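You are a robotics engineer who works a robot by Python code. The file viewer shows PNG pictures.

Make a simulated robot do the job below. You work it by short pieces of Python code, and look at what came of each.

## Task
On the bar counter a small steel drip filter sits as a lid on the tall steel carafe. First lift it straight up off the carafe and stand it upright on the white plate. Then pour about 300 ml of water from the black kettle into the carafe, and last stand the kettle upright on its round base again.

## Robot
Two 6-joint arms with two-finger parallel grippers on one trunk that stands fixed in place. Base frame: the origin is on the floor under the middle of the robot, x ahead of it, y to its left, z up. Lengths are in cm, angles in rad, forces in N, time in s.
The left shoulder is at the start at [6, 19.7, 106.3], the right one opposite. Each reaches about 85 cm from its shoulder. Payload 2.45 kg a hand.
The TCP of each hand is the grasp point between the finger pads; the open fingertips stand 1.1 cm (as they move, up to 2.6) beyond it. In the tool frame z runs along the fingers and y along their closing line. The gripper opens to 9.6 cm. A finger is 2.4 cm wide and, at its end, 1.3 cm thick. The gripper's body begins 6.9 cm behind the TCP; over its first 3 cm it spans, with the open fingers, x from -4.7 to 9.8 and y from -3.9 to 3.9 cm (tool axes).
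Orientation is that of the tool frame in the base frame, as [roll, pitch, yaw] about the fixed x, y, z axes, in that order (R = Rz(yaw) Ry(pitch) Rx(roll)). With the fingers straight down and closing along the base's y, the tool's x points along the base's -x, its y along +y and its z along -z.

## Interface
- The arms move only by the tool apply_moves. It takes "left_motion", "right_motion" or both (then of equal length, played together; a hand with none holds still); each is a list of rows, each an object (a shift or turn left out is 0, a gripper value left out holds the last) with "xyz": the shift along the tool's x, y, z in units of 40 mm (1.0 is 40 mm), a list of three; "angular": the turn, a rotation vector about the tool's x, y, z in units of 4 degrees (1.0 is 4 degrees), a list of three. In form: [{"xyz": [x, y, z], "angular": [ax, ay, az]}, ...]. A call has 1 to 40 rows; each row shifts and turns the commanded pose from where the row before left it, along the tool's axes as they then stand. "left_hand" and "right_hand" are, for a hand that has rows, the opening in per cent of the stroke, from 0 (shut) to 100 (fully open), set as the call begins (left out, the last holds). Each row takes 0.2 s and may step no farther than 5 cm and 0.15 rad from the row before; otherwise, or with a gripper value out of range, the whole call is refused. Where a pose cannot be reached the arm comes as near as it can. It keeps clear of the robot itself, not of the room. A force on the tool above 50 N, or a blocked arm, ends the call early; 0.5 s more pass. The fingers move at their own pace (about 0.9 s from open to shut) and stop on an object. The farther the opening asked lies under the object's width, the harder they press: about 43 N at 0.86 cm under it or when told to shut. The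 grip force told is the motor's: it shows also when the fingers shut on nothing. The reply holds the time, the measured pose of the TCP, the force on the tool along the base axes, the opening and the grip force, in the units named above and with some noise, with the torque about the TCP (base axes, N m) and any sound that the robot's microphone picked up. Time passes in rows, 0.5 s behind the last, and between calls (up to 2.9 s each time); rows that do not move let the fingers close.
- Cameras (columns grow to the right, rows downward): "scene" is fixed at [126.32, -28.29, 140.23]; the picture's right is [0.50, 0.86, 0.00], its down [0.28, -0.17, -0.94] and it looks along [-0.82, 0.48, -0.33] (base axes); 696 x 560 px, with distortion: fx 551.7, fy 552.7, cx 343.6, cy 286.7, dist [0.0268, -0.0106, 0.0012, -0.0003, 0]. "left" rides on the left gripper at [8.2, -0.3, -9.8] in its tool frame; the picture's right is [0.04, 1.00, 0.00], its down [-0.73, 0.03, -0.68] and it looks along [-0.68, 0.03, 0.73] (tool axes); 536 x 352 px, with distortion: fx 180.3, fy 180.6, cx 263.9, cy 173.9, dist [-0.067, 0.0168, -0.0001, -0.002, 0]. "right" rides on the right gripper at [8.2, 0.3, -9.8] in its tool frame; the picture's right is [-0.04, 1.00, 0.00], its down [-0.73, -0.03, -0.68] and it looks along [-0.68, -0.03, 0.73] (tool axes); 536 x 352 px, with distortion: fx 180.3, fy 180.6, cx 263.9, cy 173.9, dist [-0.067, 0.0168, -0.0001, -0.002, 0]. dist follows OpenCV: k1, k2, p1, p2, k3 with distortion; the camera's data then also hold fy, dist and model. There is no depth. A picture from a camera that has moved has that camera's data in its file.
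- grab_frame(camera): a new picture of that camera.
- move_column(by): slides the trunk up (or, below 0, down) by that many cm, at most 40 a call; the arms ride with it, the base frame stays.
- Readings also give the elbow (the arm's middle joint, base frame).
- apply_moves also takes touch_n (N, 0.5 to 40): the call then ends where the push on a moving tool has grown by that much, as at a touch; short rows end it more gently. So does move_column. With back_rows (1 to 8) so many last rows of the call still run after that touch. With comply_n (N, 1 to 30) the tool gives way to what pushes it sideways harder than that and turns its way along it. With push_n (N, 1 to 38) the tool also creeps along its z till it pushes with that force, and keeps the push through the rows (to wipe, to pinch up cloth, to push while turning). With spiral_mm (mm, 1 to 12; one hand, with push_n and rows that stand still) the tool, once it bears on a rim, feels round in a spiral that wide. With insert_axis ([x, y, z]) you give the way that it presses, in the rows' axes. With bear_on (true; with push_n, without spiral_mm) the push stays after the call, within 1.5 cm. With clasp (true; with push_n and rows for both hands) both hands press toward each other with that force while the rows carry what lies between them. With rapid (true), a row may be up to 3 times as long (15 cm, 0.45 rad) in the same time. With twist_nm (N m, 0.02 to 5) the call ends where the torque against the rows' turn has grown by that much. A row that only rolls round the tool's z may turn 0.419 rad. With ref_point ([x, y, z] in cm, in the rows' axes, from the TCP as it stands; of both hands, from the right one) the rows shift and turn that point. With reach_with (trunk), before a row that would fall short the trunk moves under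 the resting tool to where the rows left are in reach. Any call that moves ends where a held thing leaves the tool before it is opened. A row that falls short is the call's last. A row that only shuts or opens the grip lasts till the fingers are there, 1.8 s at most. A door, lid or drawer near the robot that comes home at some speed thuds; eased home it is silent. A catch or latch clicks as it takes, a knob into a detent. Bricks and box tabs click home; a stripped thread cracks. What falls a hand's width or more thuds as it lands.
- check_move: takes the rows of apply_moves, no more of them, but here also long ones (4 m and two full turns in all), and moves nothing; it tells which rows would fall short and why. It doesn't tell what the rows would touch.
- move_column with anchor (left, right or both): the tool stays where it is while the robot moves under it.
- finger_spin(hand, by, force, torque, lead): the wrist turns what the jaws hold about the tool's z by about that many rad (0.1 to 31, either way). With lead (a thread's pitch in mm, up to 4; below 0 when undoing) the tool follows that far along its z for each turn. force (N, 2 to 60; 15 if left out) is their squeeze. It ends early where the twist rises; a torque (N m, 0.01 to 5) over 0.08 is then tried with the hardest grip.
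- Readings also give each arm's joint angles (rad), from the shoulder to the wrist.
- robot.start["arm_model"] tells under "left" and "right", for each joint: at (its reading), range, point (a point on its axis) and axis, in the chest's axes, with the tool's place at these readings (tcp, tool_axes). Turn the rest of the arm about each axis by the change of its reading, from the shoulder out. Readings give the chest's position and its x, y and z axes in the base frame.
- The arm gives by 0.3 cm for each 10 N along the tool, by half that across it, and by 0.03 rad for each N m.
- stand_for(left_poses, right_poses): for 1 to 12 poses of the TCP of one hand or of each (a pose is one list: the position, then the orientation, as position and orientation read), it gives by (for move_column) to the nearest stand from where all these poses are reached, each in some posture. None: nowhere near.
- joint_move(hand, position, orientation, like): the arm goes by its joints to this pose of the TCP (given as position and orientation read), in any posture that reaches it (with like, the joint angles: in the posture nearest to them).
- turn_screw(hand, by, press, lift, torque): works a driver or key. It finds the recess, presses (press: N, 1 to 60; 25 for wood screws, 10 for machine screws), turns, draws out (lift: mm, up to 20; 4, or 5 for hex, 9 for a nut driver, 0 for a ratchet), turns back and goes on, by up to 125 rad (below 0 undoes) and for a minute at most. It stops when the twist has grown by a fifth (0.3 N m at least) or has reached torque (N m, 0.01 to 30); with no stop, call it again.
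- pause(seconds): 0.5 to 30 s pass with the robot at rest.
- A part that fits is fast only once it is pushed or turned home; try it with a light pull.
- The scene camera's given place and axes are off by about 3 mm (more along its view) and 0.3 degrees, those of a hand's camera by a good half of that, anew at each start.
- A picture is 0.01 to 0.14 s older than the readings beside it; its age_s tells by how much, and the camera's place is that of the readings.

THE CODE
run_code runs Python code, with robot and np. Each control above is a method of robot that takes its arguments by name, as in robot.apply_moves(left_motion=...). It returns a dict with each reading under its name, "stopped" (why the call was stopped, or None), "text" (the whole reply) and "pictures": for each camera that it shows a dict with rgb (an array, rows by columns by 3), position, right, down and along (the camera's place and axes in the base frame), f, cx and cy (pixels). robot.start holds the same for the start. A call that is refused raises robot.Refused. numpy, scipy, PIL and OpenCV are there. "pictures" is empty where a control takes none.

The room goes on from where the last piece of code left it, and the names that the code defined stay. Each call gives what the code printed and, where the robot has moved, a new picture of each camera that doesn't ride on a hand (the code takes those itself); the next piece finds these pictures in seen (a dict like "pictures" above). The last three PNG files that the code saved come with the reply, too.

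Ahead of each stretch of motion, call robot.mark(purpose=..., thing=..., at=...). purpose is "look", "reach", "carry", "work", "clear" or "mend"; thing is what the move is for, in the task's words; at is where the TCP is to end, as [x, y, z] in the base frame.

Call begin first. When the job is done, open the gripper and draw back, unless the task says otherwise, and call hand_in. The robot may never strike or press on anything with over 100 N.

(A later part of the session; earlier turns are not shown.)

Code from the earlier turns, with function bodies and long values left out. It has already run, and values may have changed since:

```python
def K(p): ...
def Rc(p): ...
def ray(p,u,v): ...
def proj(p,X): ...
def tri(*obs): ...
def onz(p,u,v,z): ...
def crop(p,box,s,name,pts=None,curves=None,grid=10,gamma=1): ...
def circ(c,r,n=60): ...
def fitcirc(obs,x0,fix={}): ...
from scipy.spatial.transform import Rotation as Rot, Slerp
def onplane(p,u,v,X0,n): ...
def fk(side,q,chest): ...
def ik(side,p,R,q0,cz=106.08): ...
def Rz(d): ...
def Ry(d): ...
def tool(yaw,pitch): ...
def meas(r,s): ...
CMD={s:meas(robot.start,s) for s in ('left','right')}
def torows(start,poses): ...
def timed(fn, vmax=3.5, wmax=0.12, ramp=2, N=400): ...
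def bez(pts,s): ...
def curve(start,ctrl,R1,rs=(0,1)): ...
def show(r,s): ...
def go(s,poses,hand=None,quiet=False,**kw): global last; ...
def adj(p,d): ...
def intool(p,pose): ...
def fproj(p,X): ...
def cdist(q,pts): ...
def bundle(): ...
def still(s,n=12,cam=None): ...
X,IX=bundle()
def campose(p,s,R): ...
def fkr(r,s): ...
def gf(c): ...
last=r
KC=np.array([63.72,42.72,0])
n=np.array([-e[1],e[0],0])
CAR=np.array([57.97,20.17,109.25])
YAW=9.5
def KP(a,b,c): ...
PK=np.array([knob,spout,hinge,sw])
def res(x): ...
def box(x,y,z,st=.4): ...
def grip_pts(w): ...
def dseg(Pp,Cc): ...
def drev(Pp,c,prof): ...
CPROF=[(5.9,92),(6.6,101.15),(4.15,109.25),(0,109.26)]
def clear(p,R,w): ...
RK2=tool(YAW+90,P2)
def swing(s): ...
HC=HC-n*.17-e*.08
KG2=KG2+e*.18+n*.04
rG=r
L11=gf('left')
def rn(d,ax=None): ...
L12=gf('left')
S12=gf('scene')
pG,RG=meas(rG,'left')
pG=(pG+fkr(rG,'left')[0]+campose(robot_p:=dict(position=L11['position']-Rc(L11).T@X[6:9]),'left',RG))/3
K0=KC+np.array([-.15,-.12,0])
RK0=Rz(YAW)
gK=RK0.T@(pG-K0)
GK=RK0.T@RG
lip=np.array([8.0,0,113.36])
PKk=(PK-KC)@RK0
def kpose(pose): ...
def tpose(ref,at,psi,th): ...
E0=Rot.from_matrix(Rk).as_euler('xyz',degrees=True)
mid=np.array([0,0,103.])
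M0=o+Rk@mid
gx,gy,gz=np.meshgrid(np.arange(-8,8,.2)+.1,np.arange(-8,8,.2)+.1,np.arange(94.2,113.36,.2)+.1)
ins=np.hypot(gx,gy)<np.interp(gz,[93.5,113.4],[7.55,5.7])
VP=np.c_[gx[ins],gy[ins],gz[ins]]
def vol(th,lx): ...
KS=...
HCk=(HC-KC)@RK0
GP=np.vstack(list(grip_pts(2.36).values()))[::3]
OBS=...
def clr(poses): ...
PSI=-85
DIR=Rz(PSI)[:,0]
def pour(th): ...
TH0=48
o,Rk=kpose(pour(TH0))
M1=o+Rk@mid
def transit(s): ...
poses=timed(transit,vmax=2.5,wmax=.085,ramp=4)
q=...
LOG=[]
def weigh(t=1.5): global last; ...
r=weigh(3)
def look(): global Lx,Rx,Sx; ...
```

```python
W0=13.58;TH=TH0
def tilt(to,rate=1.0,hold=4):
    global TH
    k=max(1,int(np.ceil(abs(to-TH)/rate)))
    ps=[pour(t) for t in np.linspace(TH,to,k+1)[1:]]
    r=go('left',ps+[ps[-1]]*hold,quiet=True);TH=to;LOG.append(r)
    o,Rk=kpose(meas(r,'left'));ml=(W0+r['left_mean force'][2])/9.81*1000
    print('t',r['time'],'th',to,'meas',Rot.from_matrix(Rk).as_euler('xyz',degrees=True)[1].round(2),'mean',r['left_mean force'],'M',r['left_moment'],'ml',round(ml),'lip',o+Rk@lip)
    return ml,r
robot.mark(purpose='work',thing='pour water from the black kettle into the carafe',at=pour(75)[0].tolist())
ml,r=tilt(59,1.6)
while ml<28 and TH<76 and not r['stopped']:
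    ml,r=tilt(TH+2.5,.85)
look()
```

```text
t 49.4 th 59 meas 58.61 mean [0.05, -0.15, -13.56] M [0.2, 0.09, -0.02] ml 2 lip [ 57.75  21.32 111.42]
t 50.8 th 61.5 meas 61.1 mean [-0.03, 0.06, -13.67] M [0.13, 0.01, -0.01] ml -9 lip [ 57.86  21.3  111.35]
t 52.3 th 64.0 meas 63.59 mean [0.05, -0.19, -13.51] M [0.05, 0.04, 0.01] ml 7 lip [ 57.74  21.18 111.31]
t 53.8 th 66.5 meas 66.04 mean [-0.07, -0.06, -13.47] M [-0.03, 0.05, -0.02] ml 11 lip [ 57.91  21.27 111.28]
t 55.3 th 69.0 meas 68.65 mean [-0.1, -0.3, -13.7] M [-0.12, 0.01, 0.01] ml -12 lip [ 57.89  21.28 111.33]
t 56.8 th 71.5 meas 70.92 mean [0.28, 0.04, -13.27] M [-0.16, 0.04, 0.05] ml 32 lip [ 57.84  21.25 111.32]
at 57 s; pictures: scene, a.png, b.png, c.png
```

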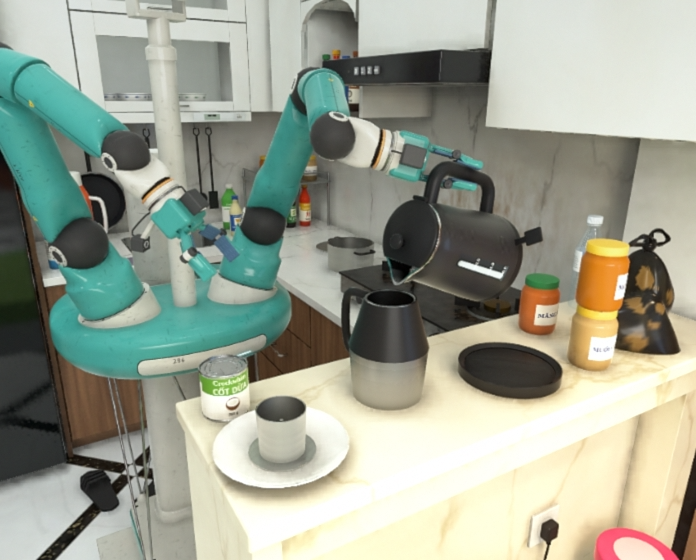

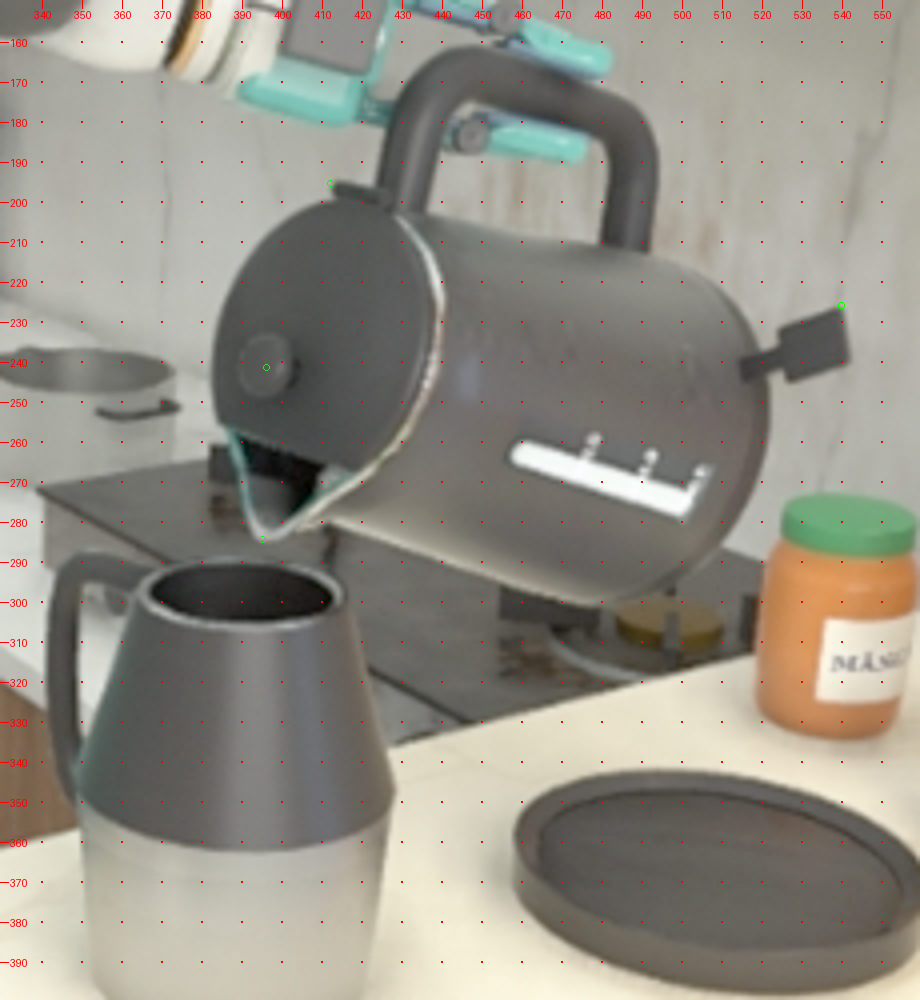

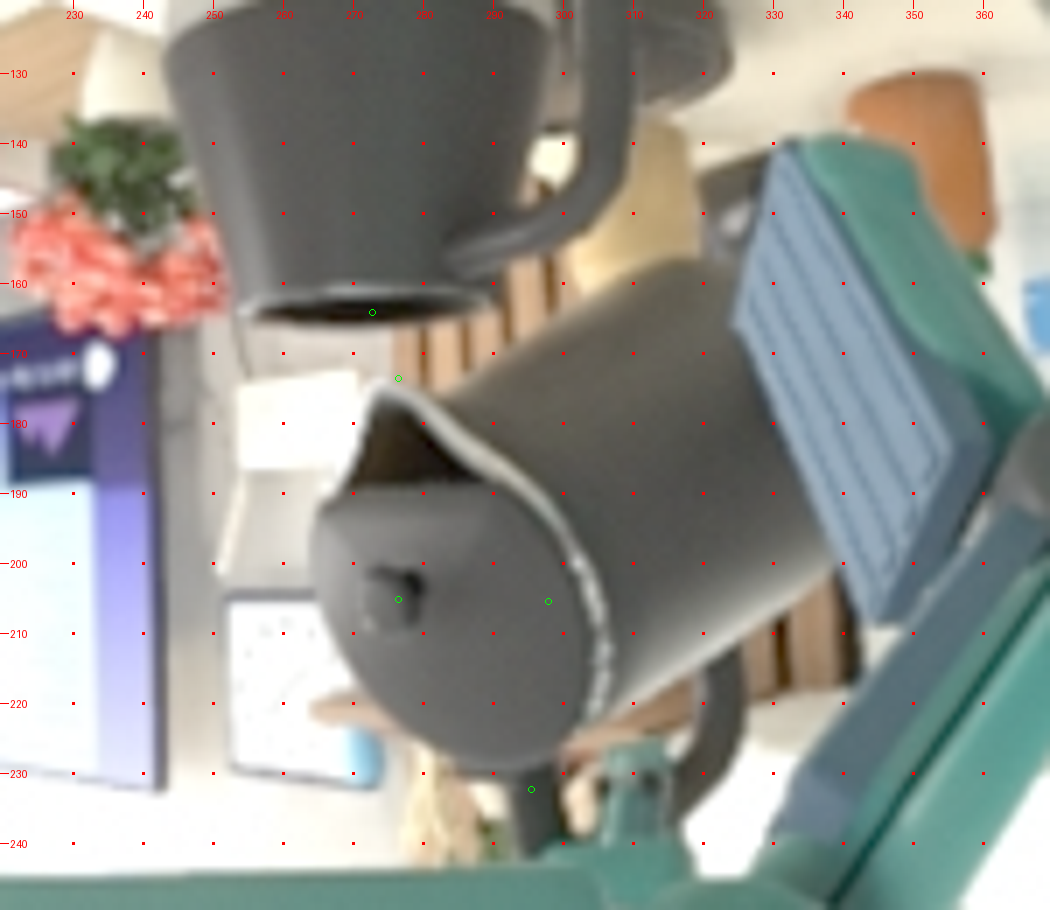

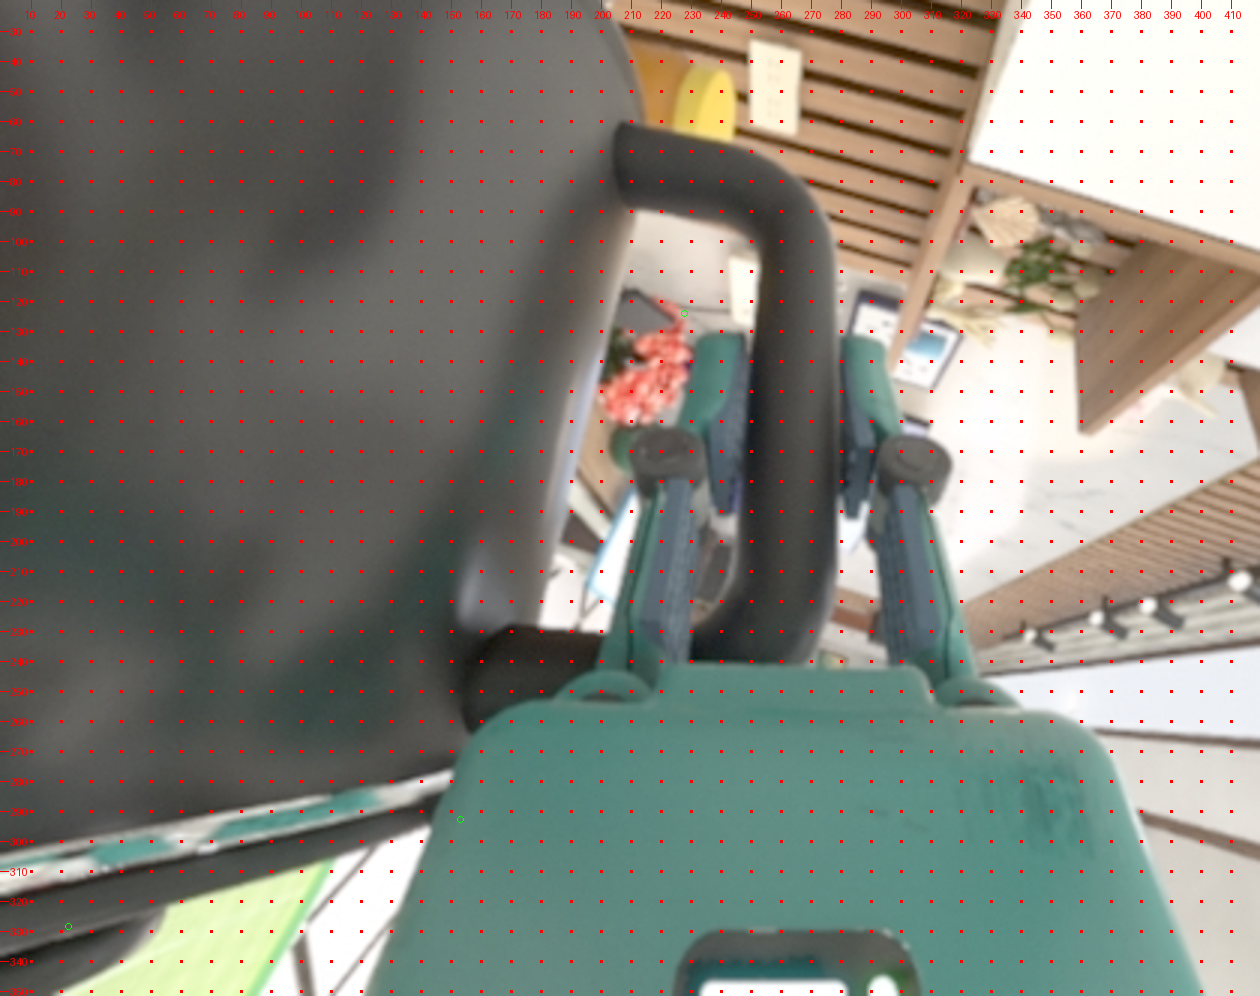

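```python
ml=0
while ml<45 and TH<84 and not r['stopped']:
    ml,r=tilt(TH+2,.7)
look()
```

```text
t 58.6 th 73.5 meas 73.18 mean [0.45, -0.14, -13.5] M [-0.21, -0.02, 0.0] ml 8 lip [ 57.9   21.3  111.33]
t 60.1 th 75.5 meas 75.22 mean [-0.01, -0.12, -13.11] M [-0.28, 0.0, 0.02] ml 48 lip [ 57.85  21.2  111.39]
at 60 s; pictures: scene, a.png, b.png, c.png
```

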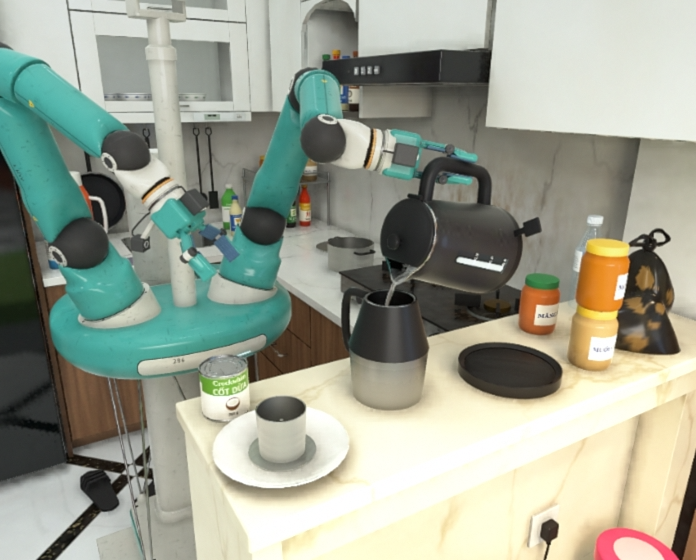

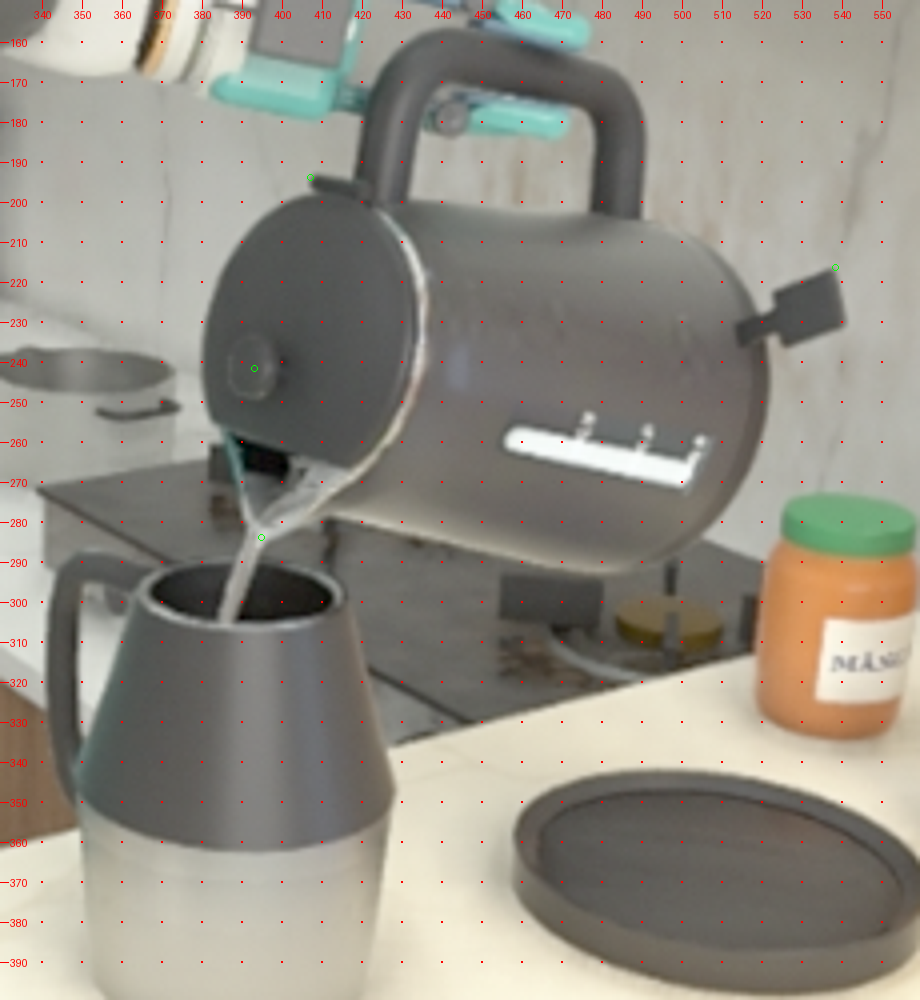

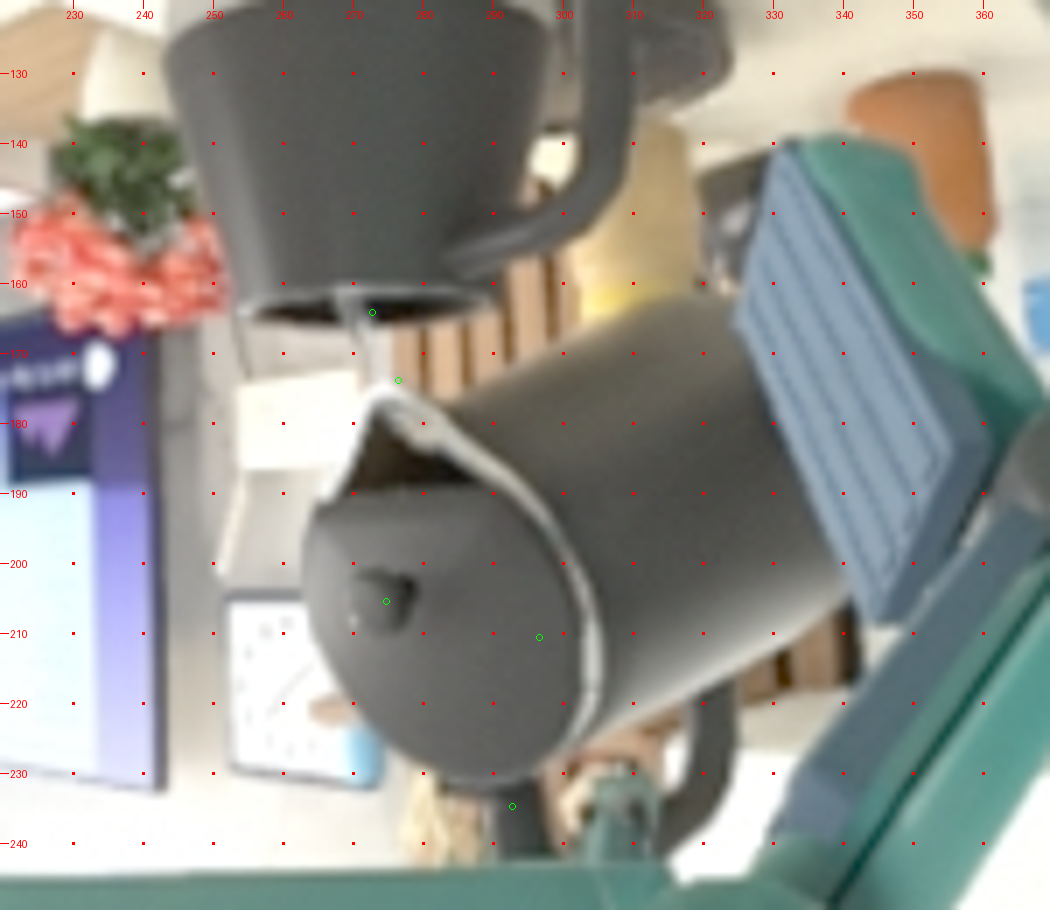

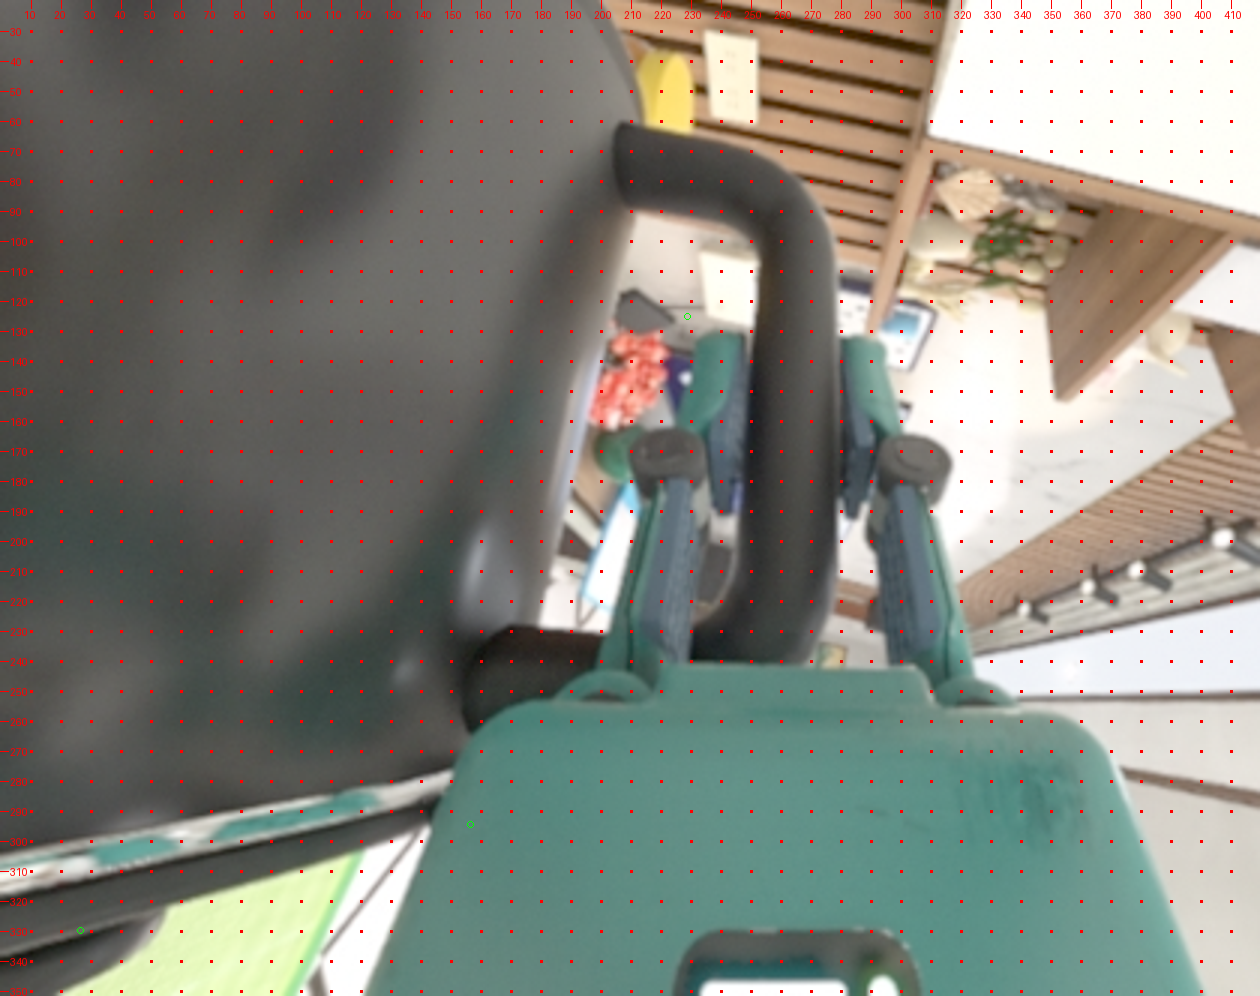

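```python
ml,r=tilt(77,.5,hold=6)
if ml<215: ml,r=tilt(78.2,.4,hold=6)
if ml<280:
    r=weigh(2);ml=(W0+r['left_mean force'][2])/9.81*1000;print(ml)
if ml>=288: ml,r=tilt(70,2,hold=8)
look()
```

```text
t 64.9 th 77 meas 76.78 mean [0.19, -0.02, -12.93] M [-0.28, -0.01, 0.02] ml 66 lip [ 57.76  21.22 111.21]
t 67.0 th 78.2 meas 77.77 mean [-0.11, -0.05, -12.82] M [-0.32, -0.02, 0.0] ml 77 lip [ 57.83  21.12 111.41]
t 69.0 mean [0.04, 0.04, -12.45] f [0.8, 0.1, -12.8] M [-0.32, -0.01, -0.01] eul [  0.05  77.77 -84.8 ] lip [ 57.83  21.11 111.41] | right [-0.08, 0.01, -0.04]
115.1885830784914
at 69 s; pictures: scene, a.png, b.png, c.png
```

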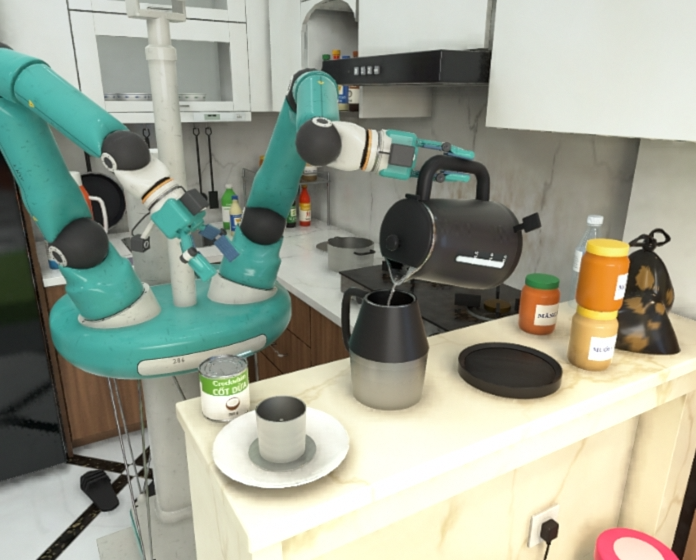

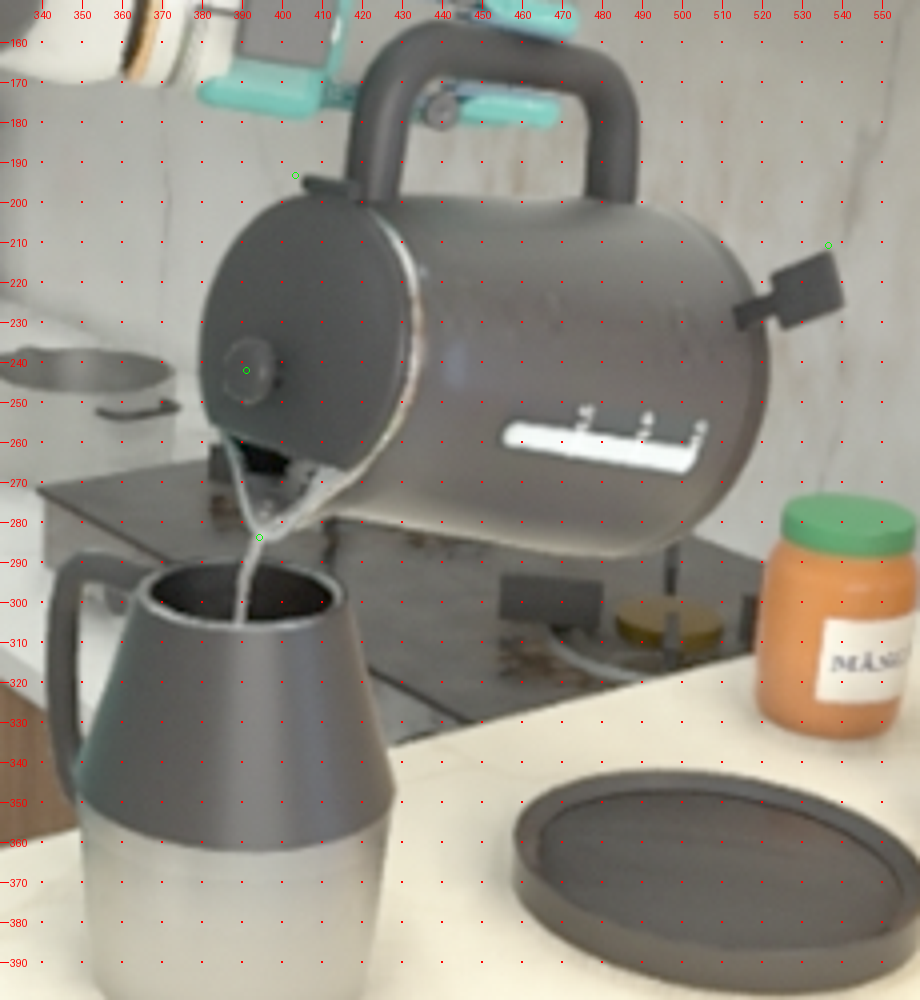

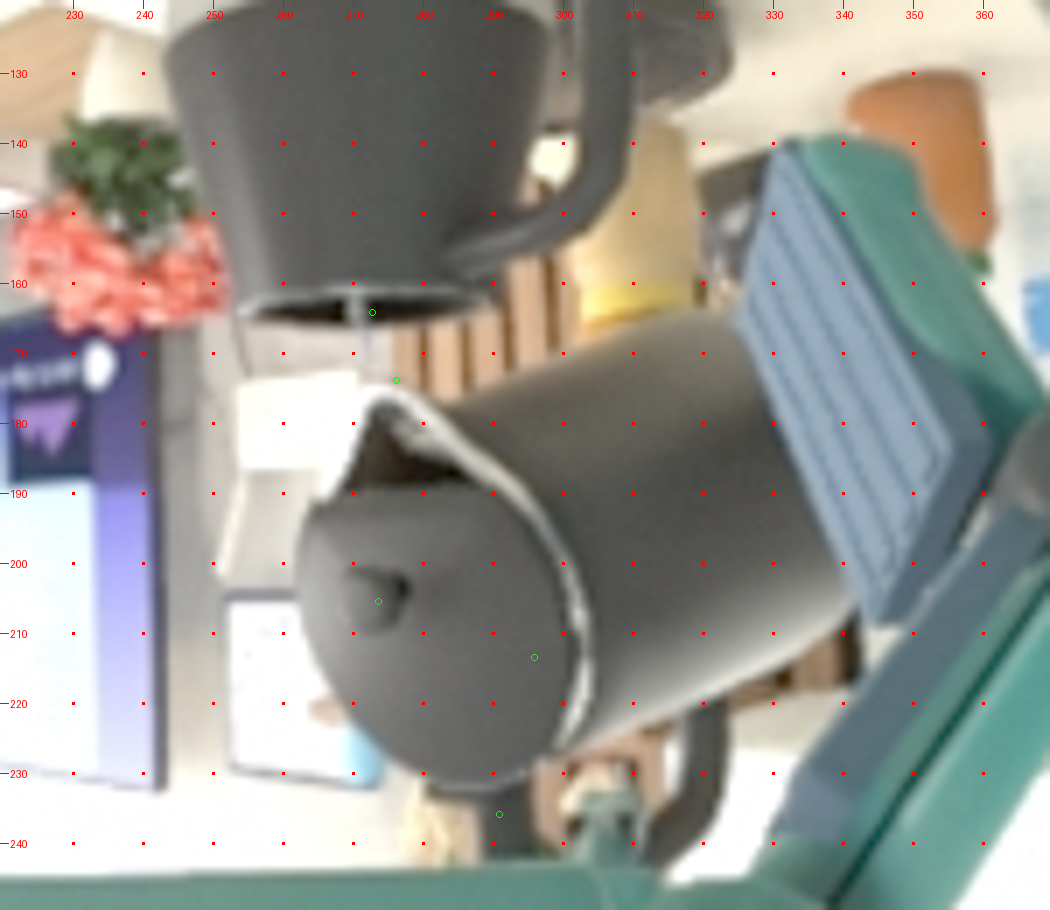

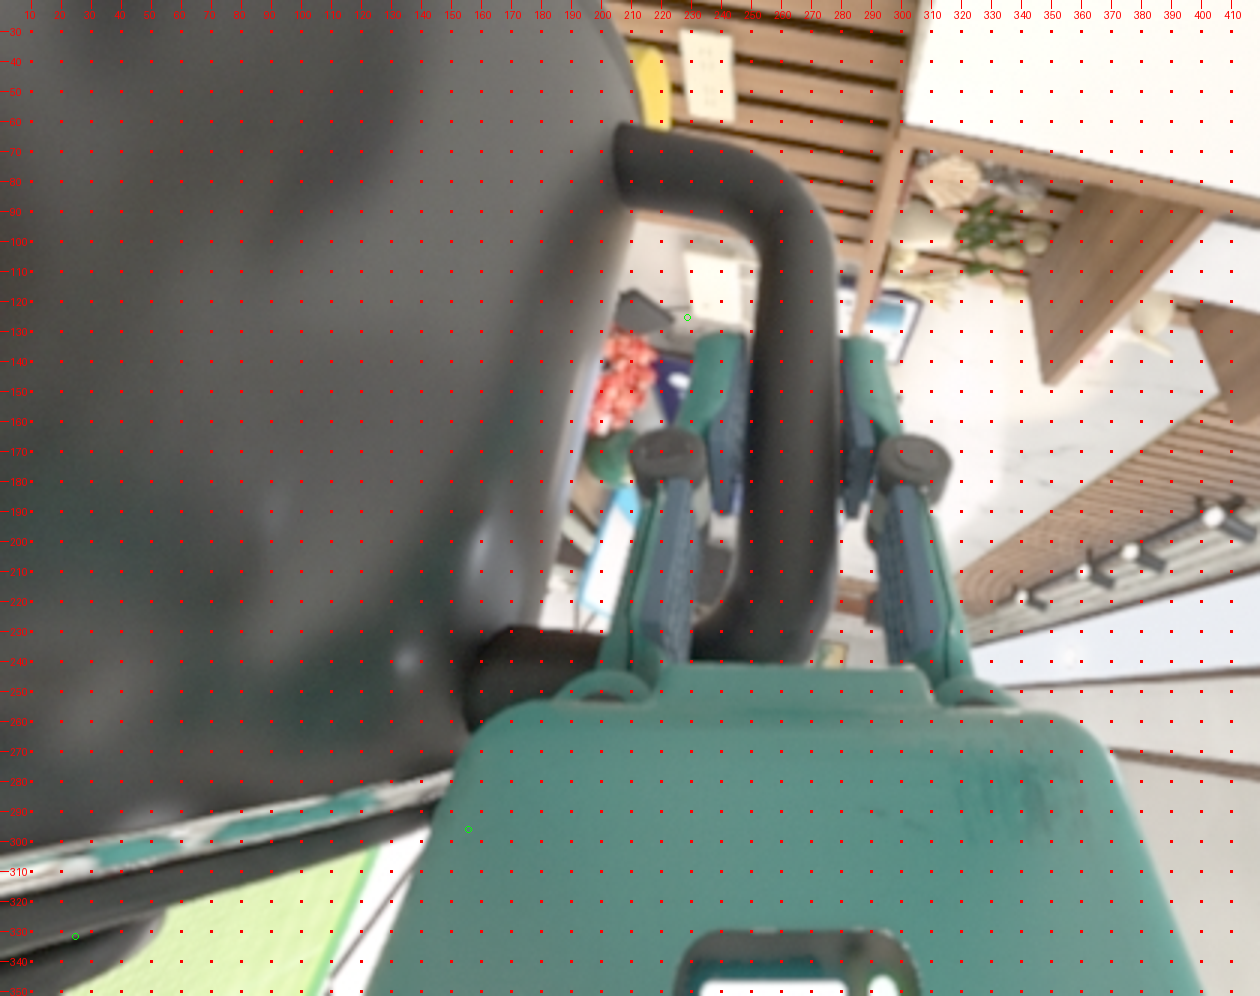

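```python
ml,r=tilt(80.5,.5,hold=5)
while ml<205 and TH<88 and not r['stopped']:
    ml,r=tilt(TH+1.3,.45,hold=5)
if ml<295:
    r=weigh(2);ml=(W0+r['left_mean force'][2])/9.81*1000;print(ml)
if ml>=283: ml,r=tilt(72,2,hold=8)
look()
```

```text
t 74.1 th 80.5 meas 80.0 mean [0.03, -0.06, -12.24] M [-0.33, 0.03, 0.02] ml 137 lip [ 57.95  21.27 111.3 ]
t 75.8 th 81.8 meas 81.46 mean [-0.05, 0.02, -11.64] M [-0.39, -0.02, 0.0] ml 198 lip [ 57.96  21.27 111.23]
t 77.5 th 83.1 meas 83.1 mean [0.13, -0.22, -11.68] M [-0.39, -0.06, 0.01] ml 194 lip [ 57.87  21.22 111.15]
t 79.2 th 84.39999999999999 meas 84.12 mean [-0.04, -0.41, -11.41] M [-0.43, 0.0, 0.01] ml 221 lip [ 57.88  21.34 111.17]
t 81.2 mean [0.05, 0.26, -10.93] f [0.0, -0.5, -11.1] M [-0.4, 0.01, -0.04] eul [ -0.81  84.17 -85.55] lip [ 57.84  21.34 111.16] | right [-0.11, -0.12, 0.1]
270.13251783893986
at 81 s; pictures: scene, a.png, b.png, c.png
```

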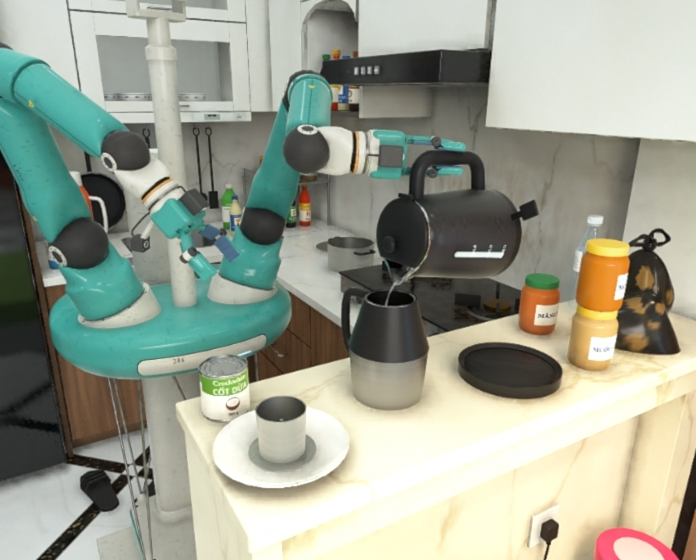

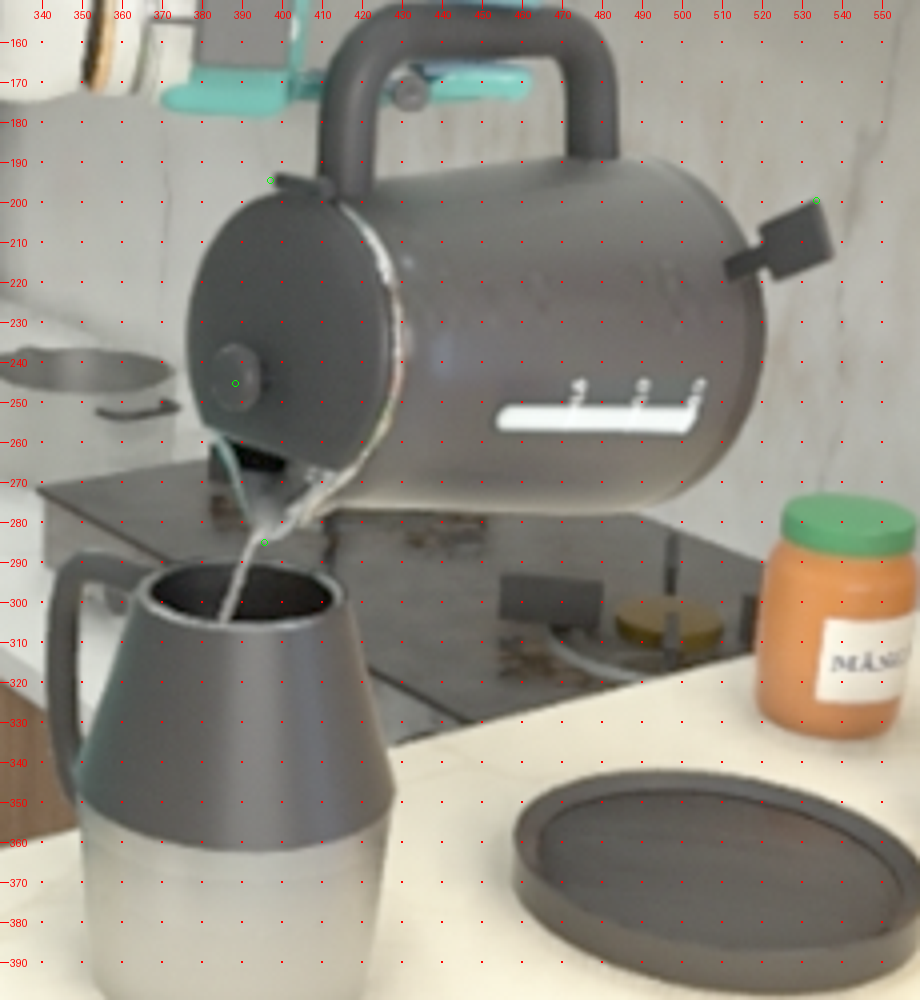

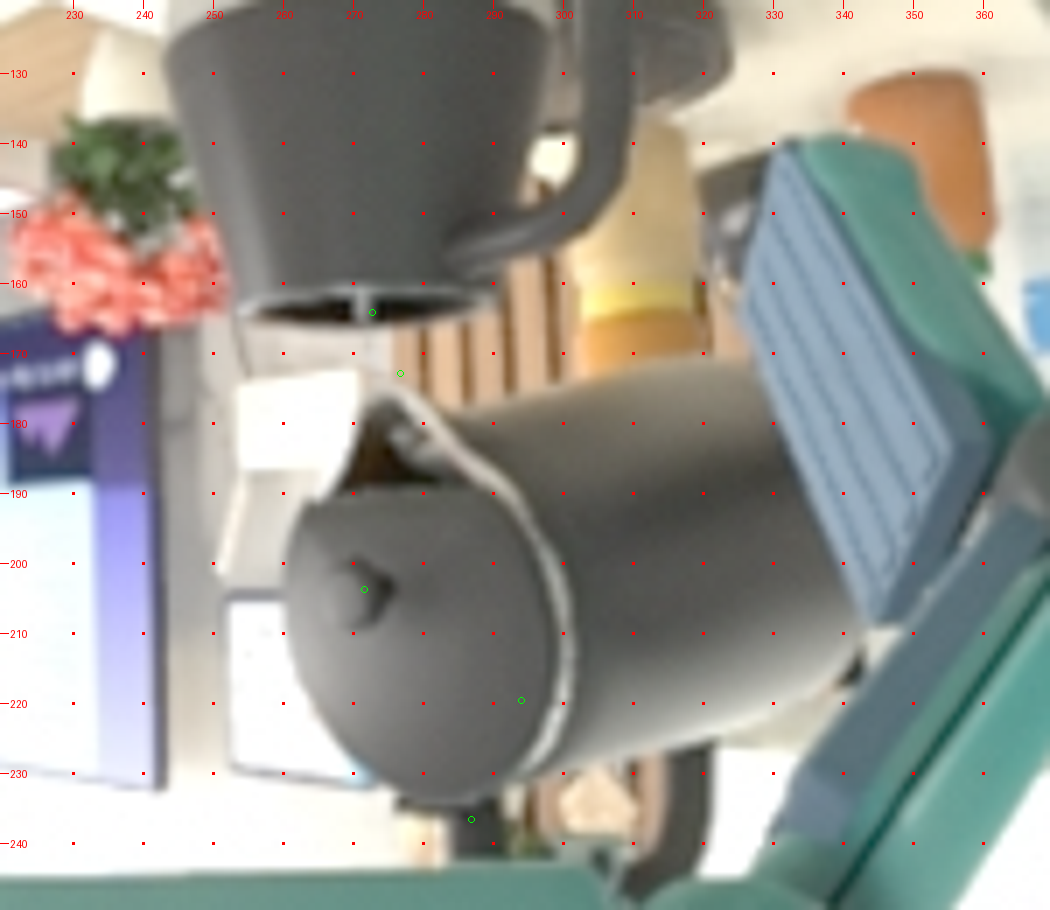

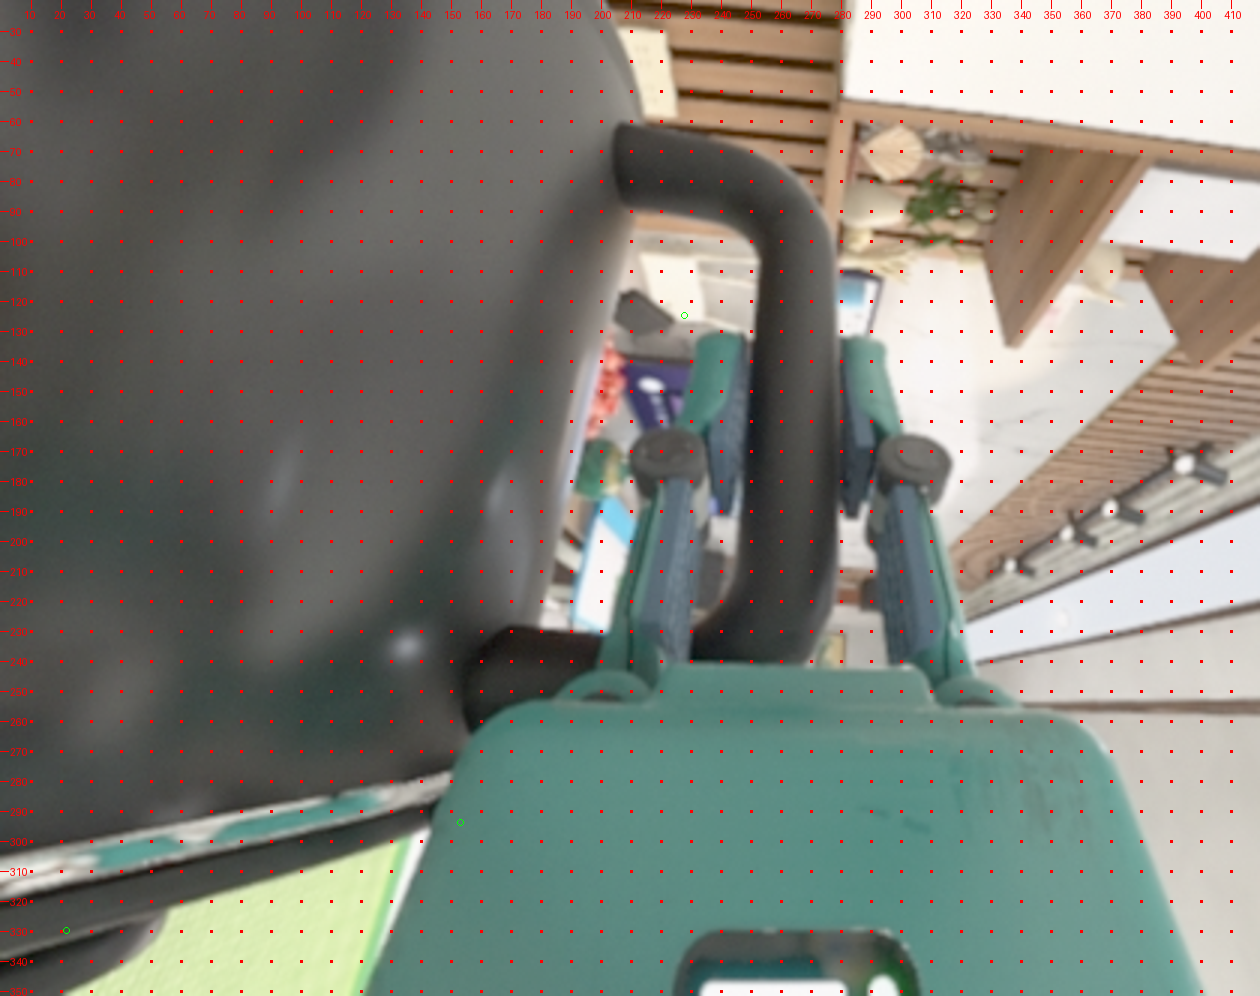

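```python
r=weigh(3);ml=(W0+r['left_mean force'][2])/9.81*1000;print(ml)
if ml<288:
    ml,r=tilt(TH+min(2,(299-ml)/22),.4,hold=10)
ml,r=tilt(74,1.7,hold=2)
r=weigh(4);ml=(W0+r['left_mean force'][2])/9.81*1000;print('poured',ml)
look()
```

```text
t 87.2 mean [0.03, 0.04, -10.76] f [0.3, 0.7, -10.6] M [-0.39, -0.01, 0.0] eul [ -0.81  84.17 -85.55] lip [ 57.83  21.34 111.16] | right [-0.25, 0.14, -0.05]
287.46177370030586
t 89.7 th 84.92446483180427 meas 84.5 mean [0.02, 0.08, -10.59] M [-0.42, 0.0, 0.03] ml 305 lip [ 57.94  21.2  111.22]
t 91.6 th 74 meas 74.02 mean [0.02, 0.27, -10.71] M [-0.22, 0.04, -0.04] ml 293 lip [ 57.85  21.43 111.33]
t 95.6 mean [-0.02, -0.04, -10.71] f [-0.1, -0.4, -10.7] M [-0.2, 0.0, 0.05] eul [ -0.3   74.02 -85.36] lip [ 57.85  21.41 111.34] | right [-0.05, 0.13, 0.01]
poured 292.55861365953103
at 96 s; pictures: scene, a.png, b.png, c.png
```

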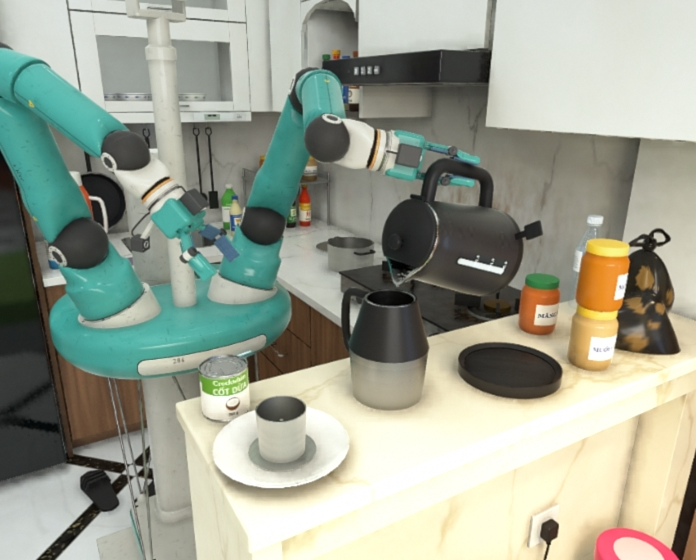

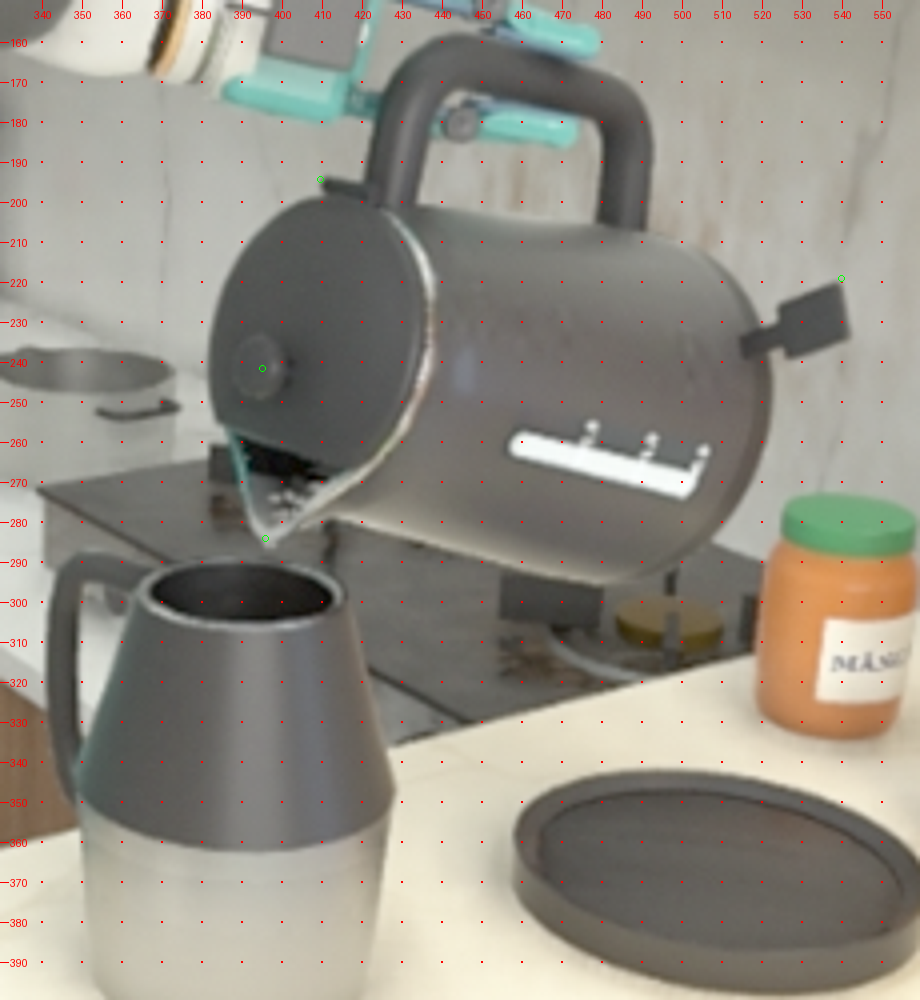

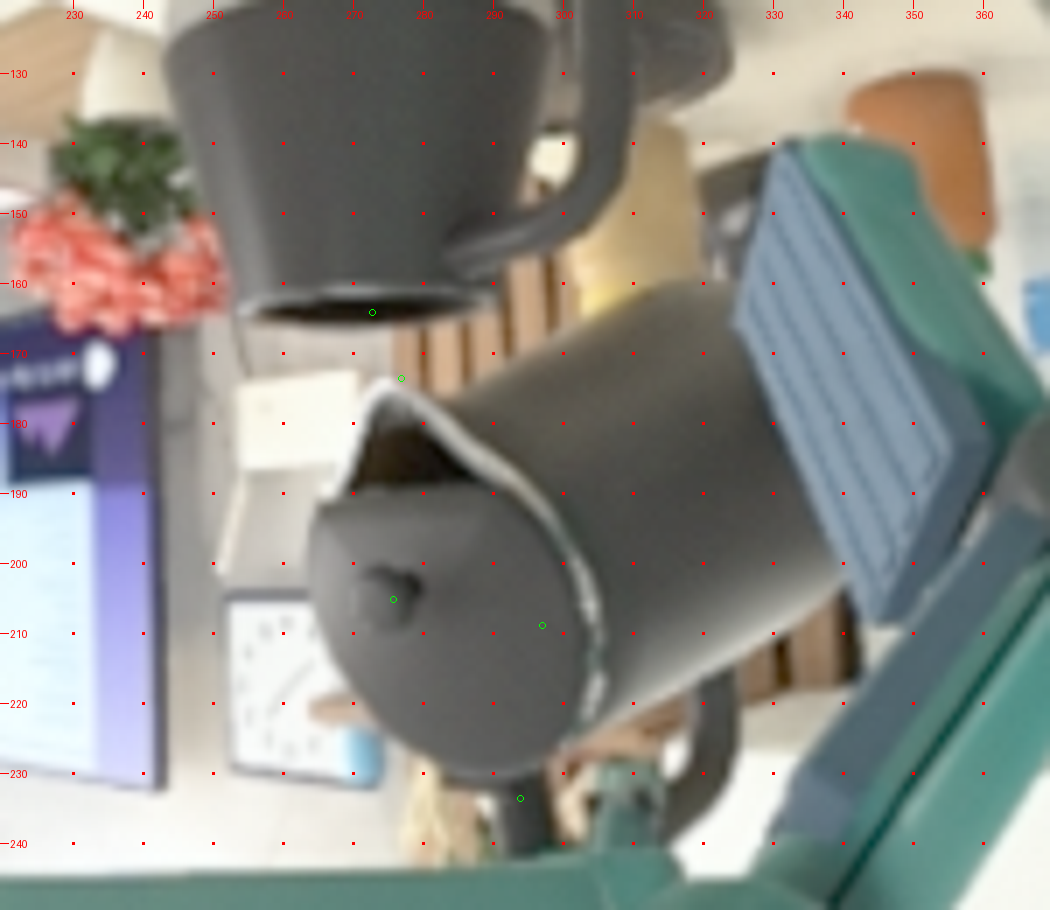

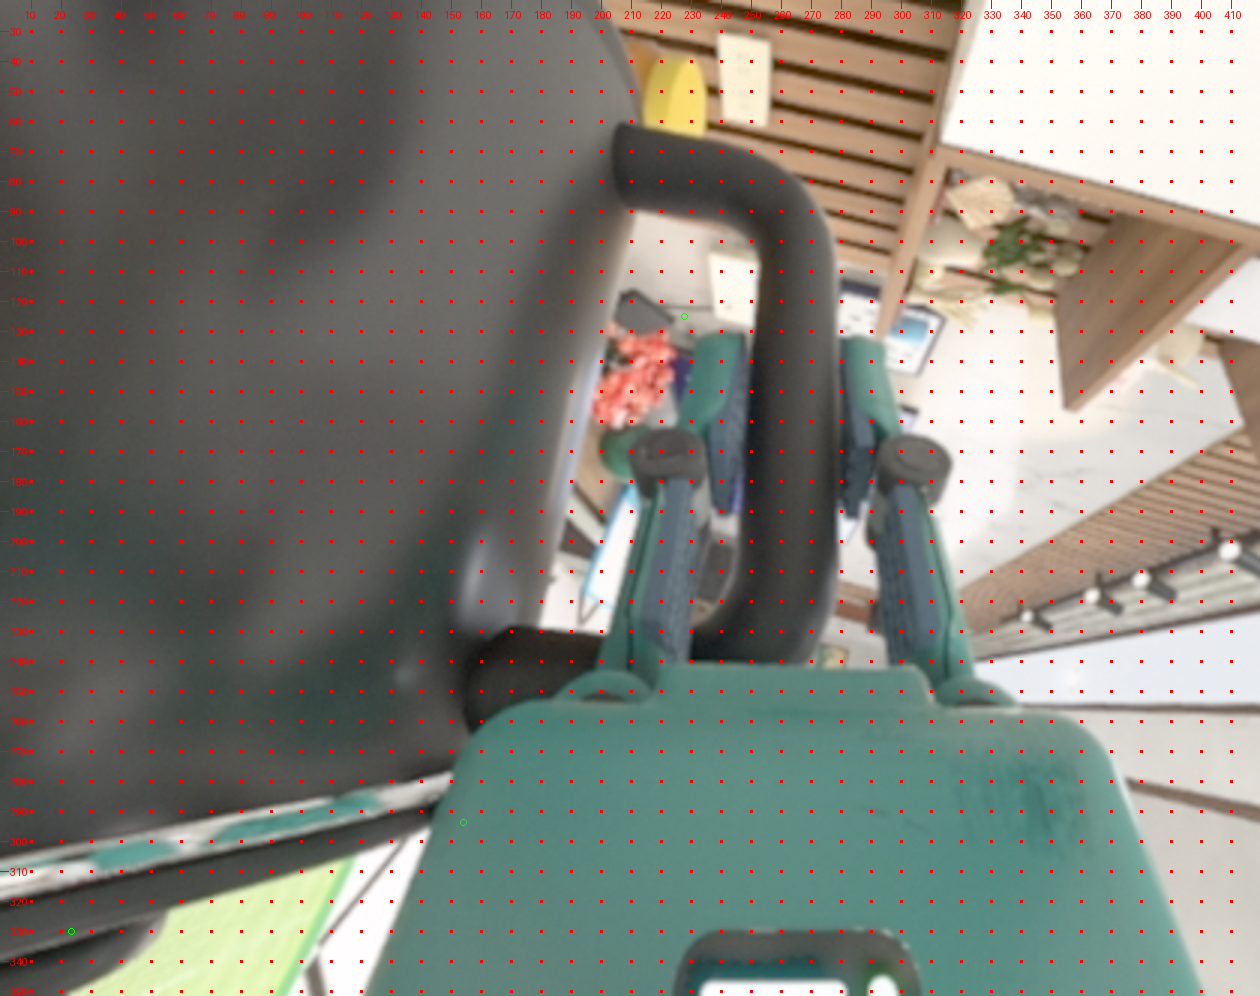

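```python
M0=KC+[0,0,103+2.3];E0=np.array([0,0,YAW])
def transit(s):
    m=bez([M0,M0+[-.3,-.2,5.5],M1+[.5,1.5,0],M1],s)
    Rk=Rot.from_euler('xyz',[0,TH0*(.3*s+.7*s**3),YAW+(PSI-YAW)*(1-(1-s)**1.8)],degrees=True).as_matrix()
    return m+Rk@(gK-mid),Rk@GK
def back(s):
    return pour(TH+(TH0-TH)*s/.2) if s<.2 else transit(max(0,1-(s-.2)/.8))
poses=timed(back,vmax=2.8,wmax=.095,ramp=4);print(len(poses));clr(poses)
ck=robot.check_move(left_motion=torows(CMD['left'],poses))['text'];print(ck)
SEAT=tpose(mid,KC+[0,0,103],YAW,0);print(SEAT[0])
```

```text
31
carafe [1.9, 1.9, 1.9, 1.9, 2.0, 2.3, 2.7, 3.3, 3.9, 4.6, 5.2, 5.8, 5.9, 6.0, 6.1, 6.3, 6.5, 6.8, 7.0, 7.3, 7.6, 7.9, 8.1, 8.4, 8.6, 8.1, 6.6, 5.4, 4.6, 4.1, 3.9]
base [10.8, 10.1, 9.1, 7.7, 6.4, 5.5, 4.8, 4.7, 4.7, 4.8, 4.9, 5.0, 5.0, 5.0, 5.0, 5.0, 4.9, 4.8, 4.6, 4.4, 4.1, 3.8, 3.5, 3.1, 2.8, 2.4, 2.0, 1.6, 1.4, 1.2, 1.1]
jars [11.9, 11.6, 11.3, 11.0, 10.2, 9.7, 9.4, 9.1, 8.6, 8.1, 7.4, 6.7, 5.9, 5.2, 4.5, 4.0, 3.6, 3.4, 3.4, 3.6, 4.0, 4.6, 5.2, 5.8, 5.7, 5.5, 5.3, 5.3, 5.2, 5.2, 5.2]
green [18.8, 18.8, 18.6, 17.7, 16.2, 14.9, 13.9, 13.2, 12.7, 12.3, 12.0, 11.8, 11.7, 11.3, 10.8, 10.4, 10.2, 10.1, 10.3, 9.6, 8.8, 8.2, 7.6, 7.2, 6.9, 6.8, 6.9, 7.1, 7.4, 7.6, 7.7]
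every row is in reach
[ 51.76  40.77 105.87]
at 96 s; pictures: scene
```

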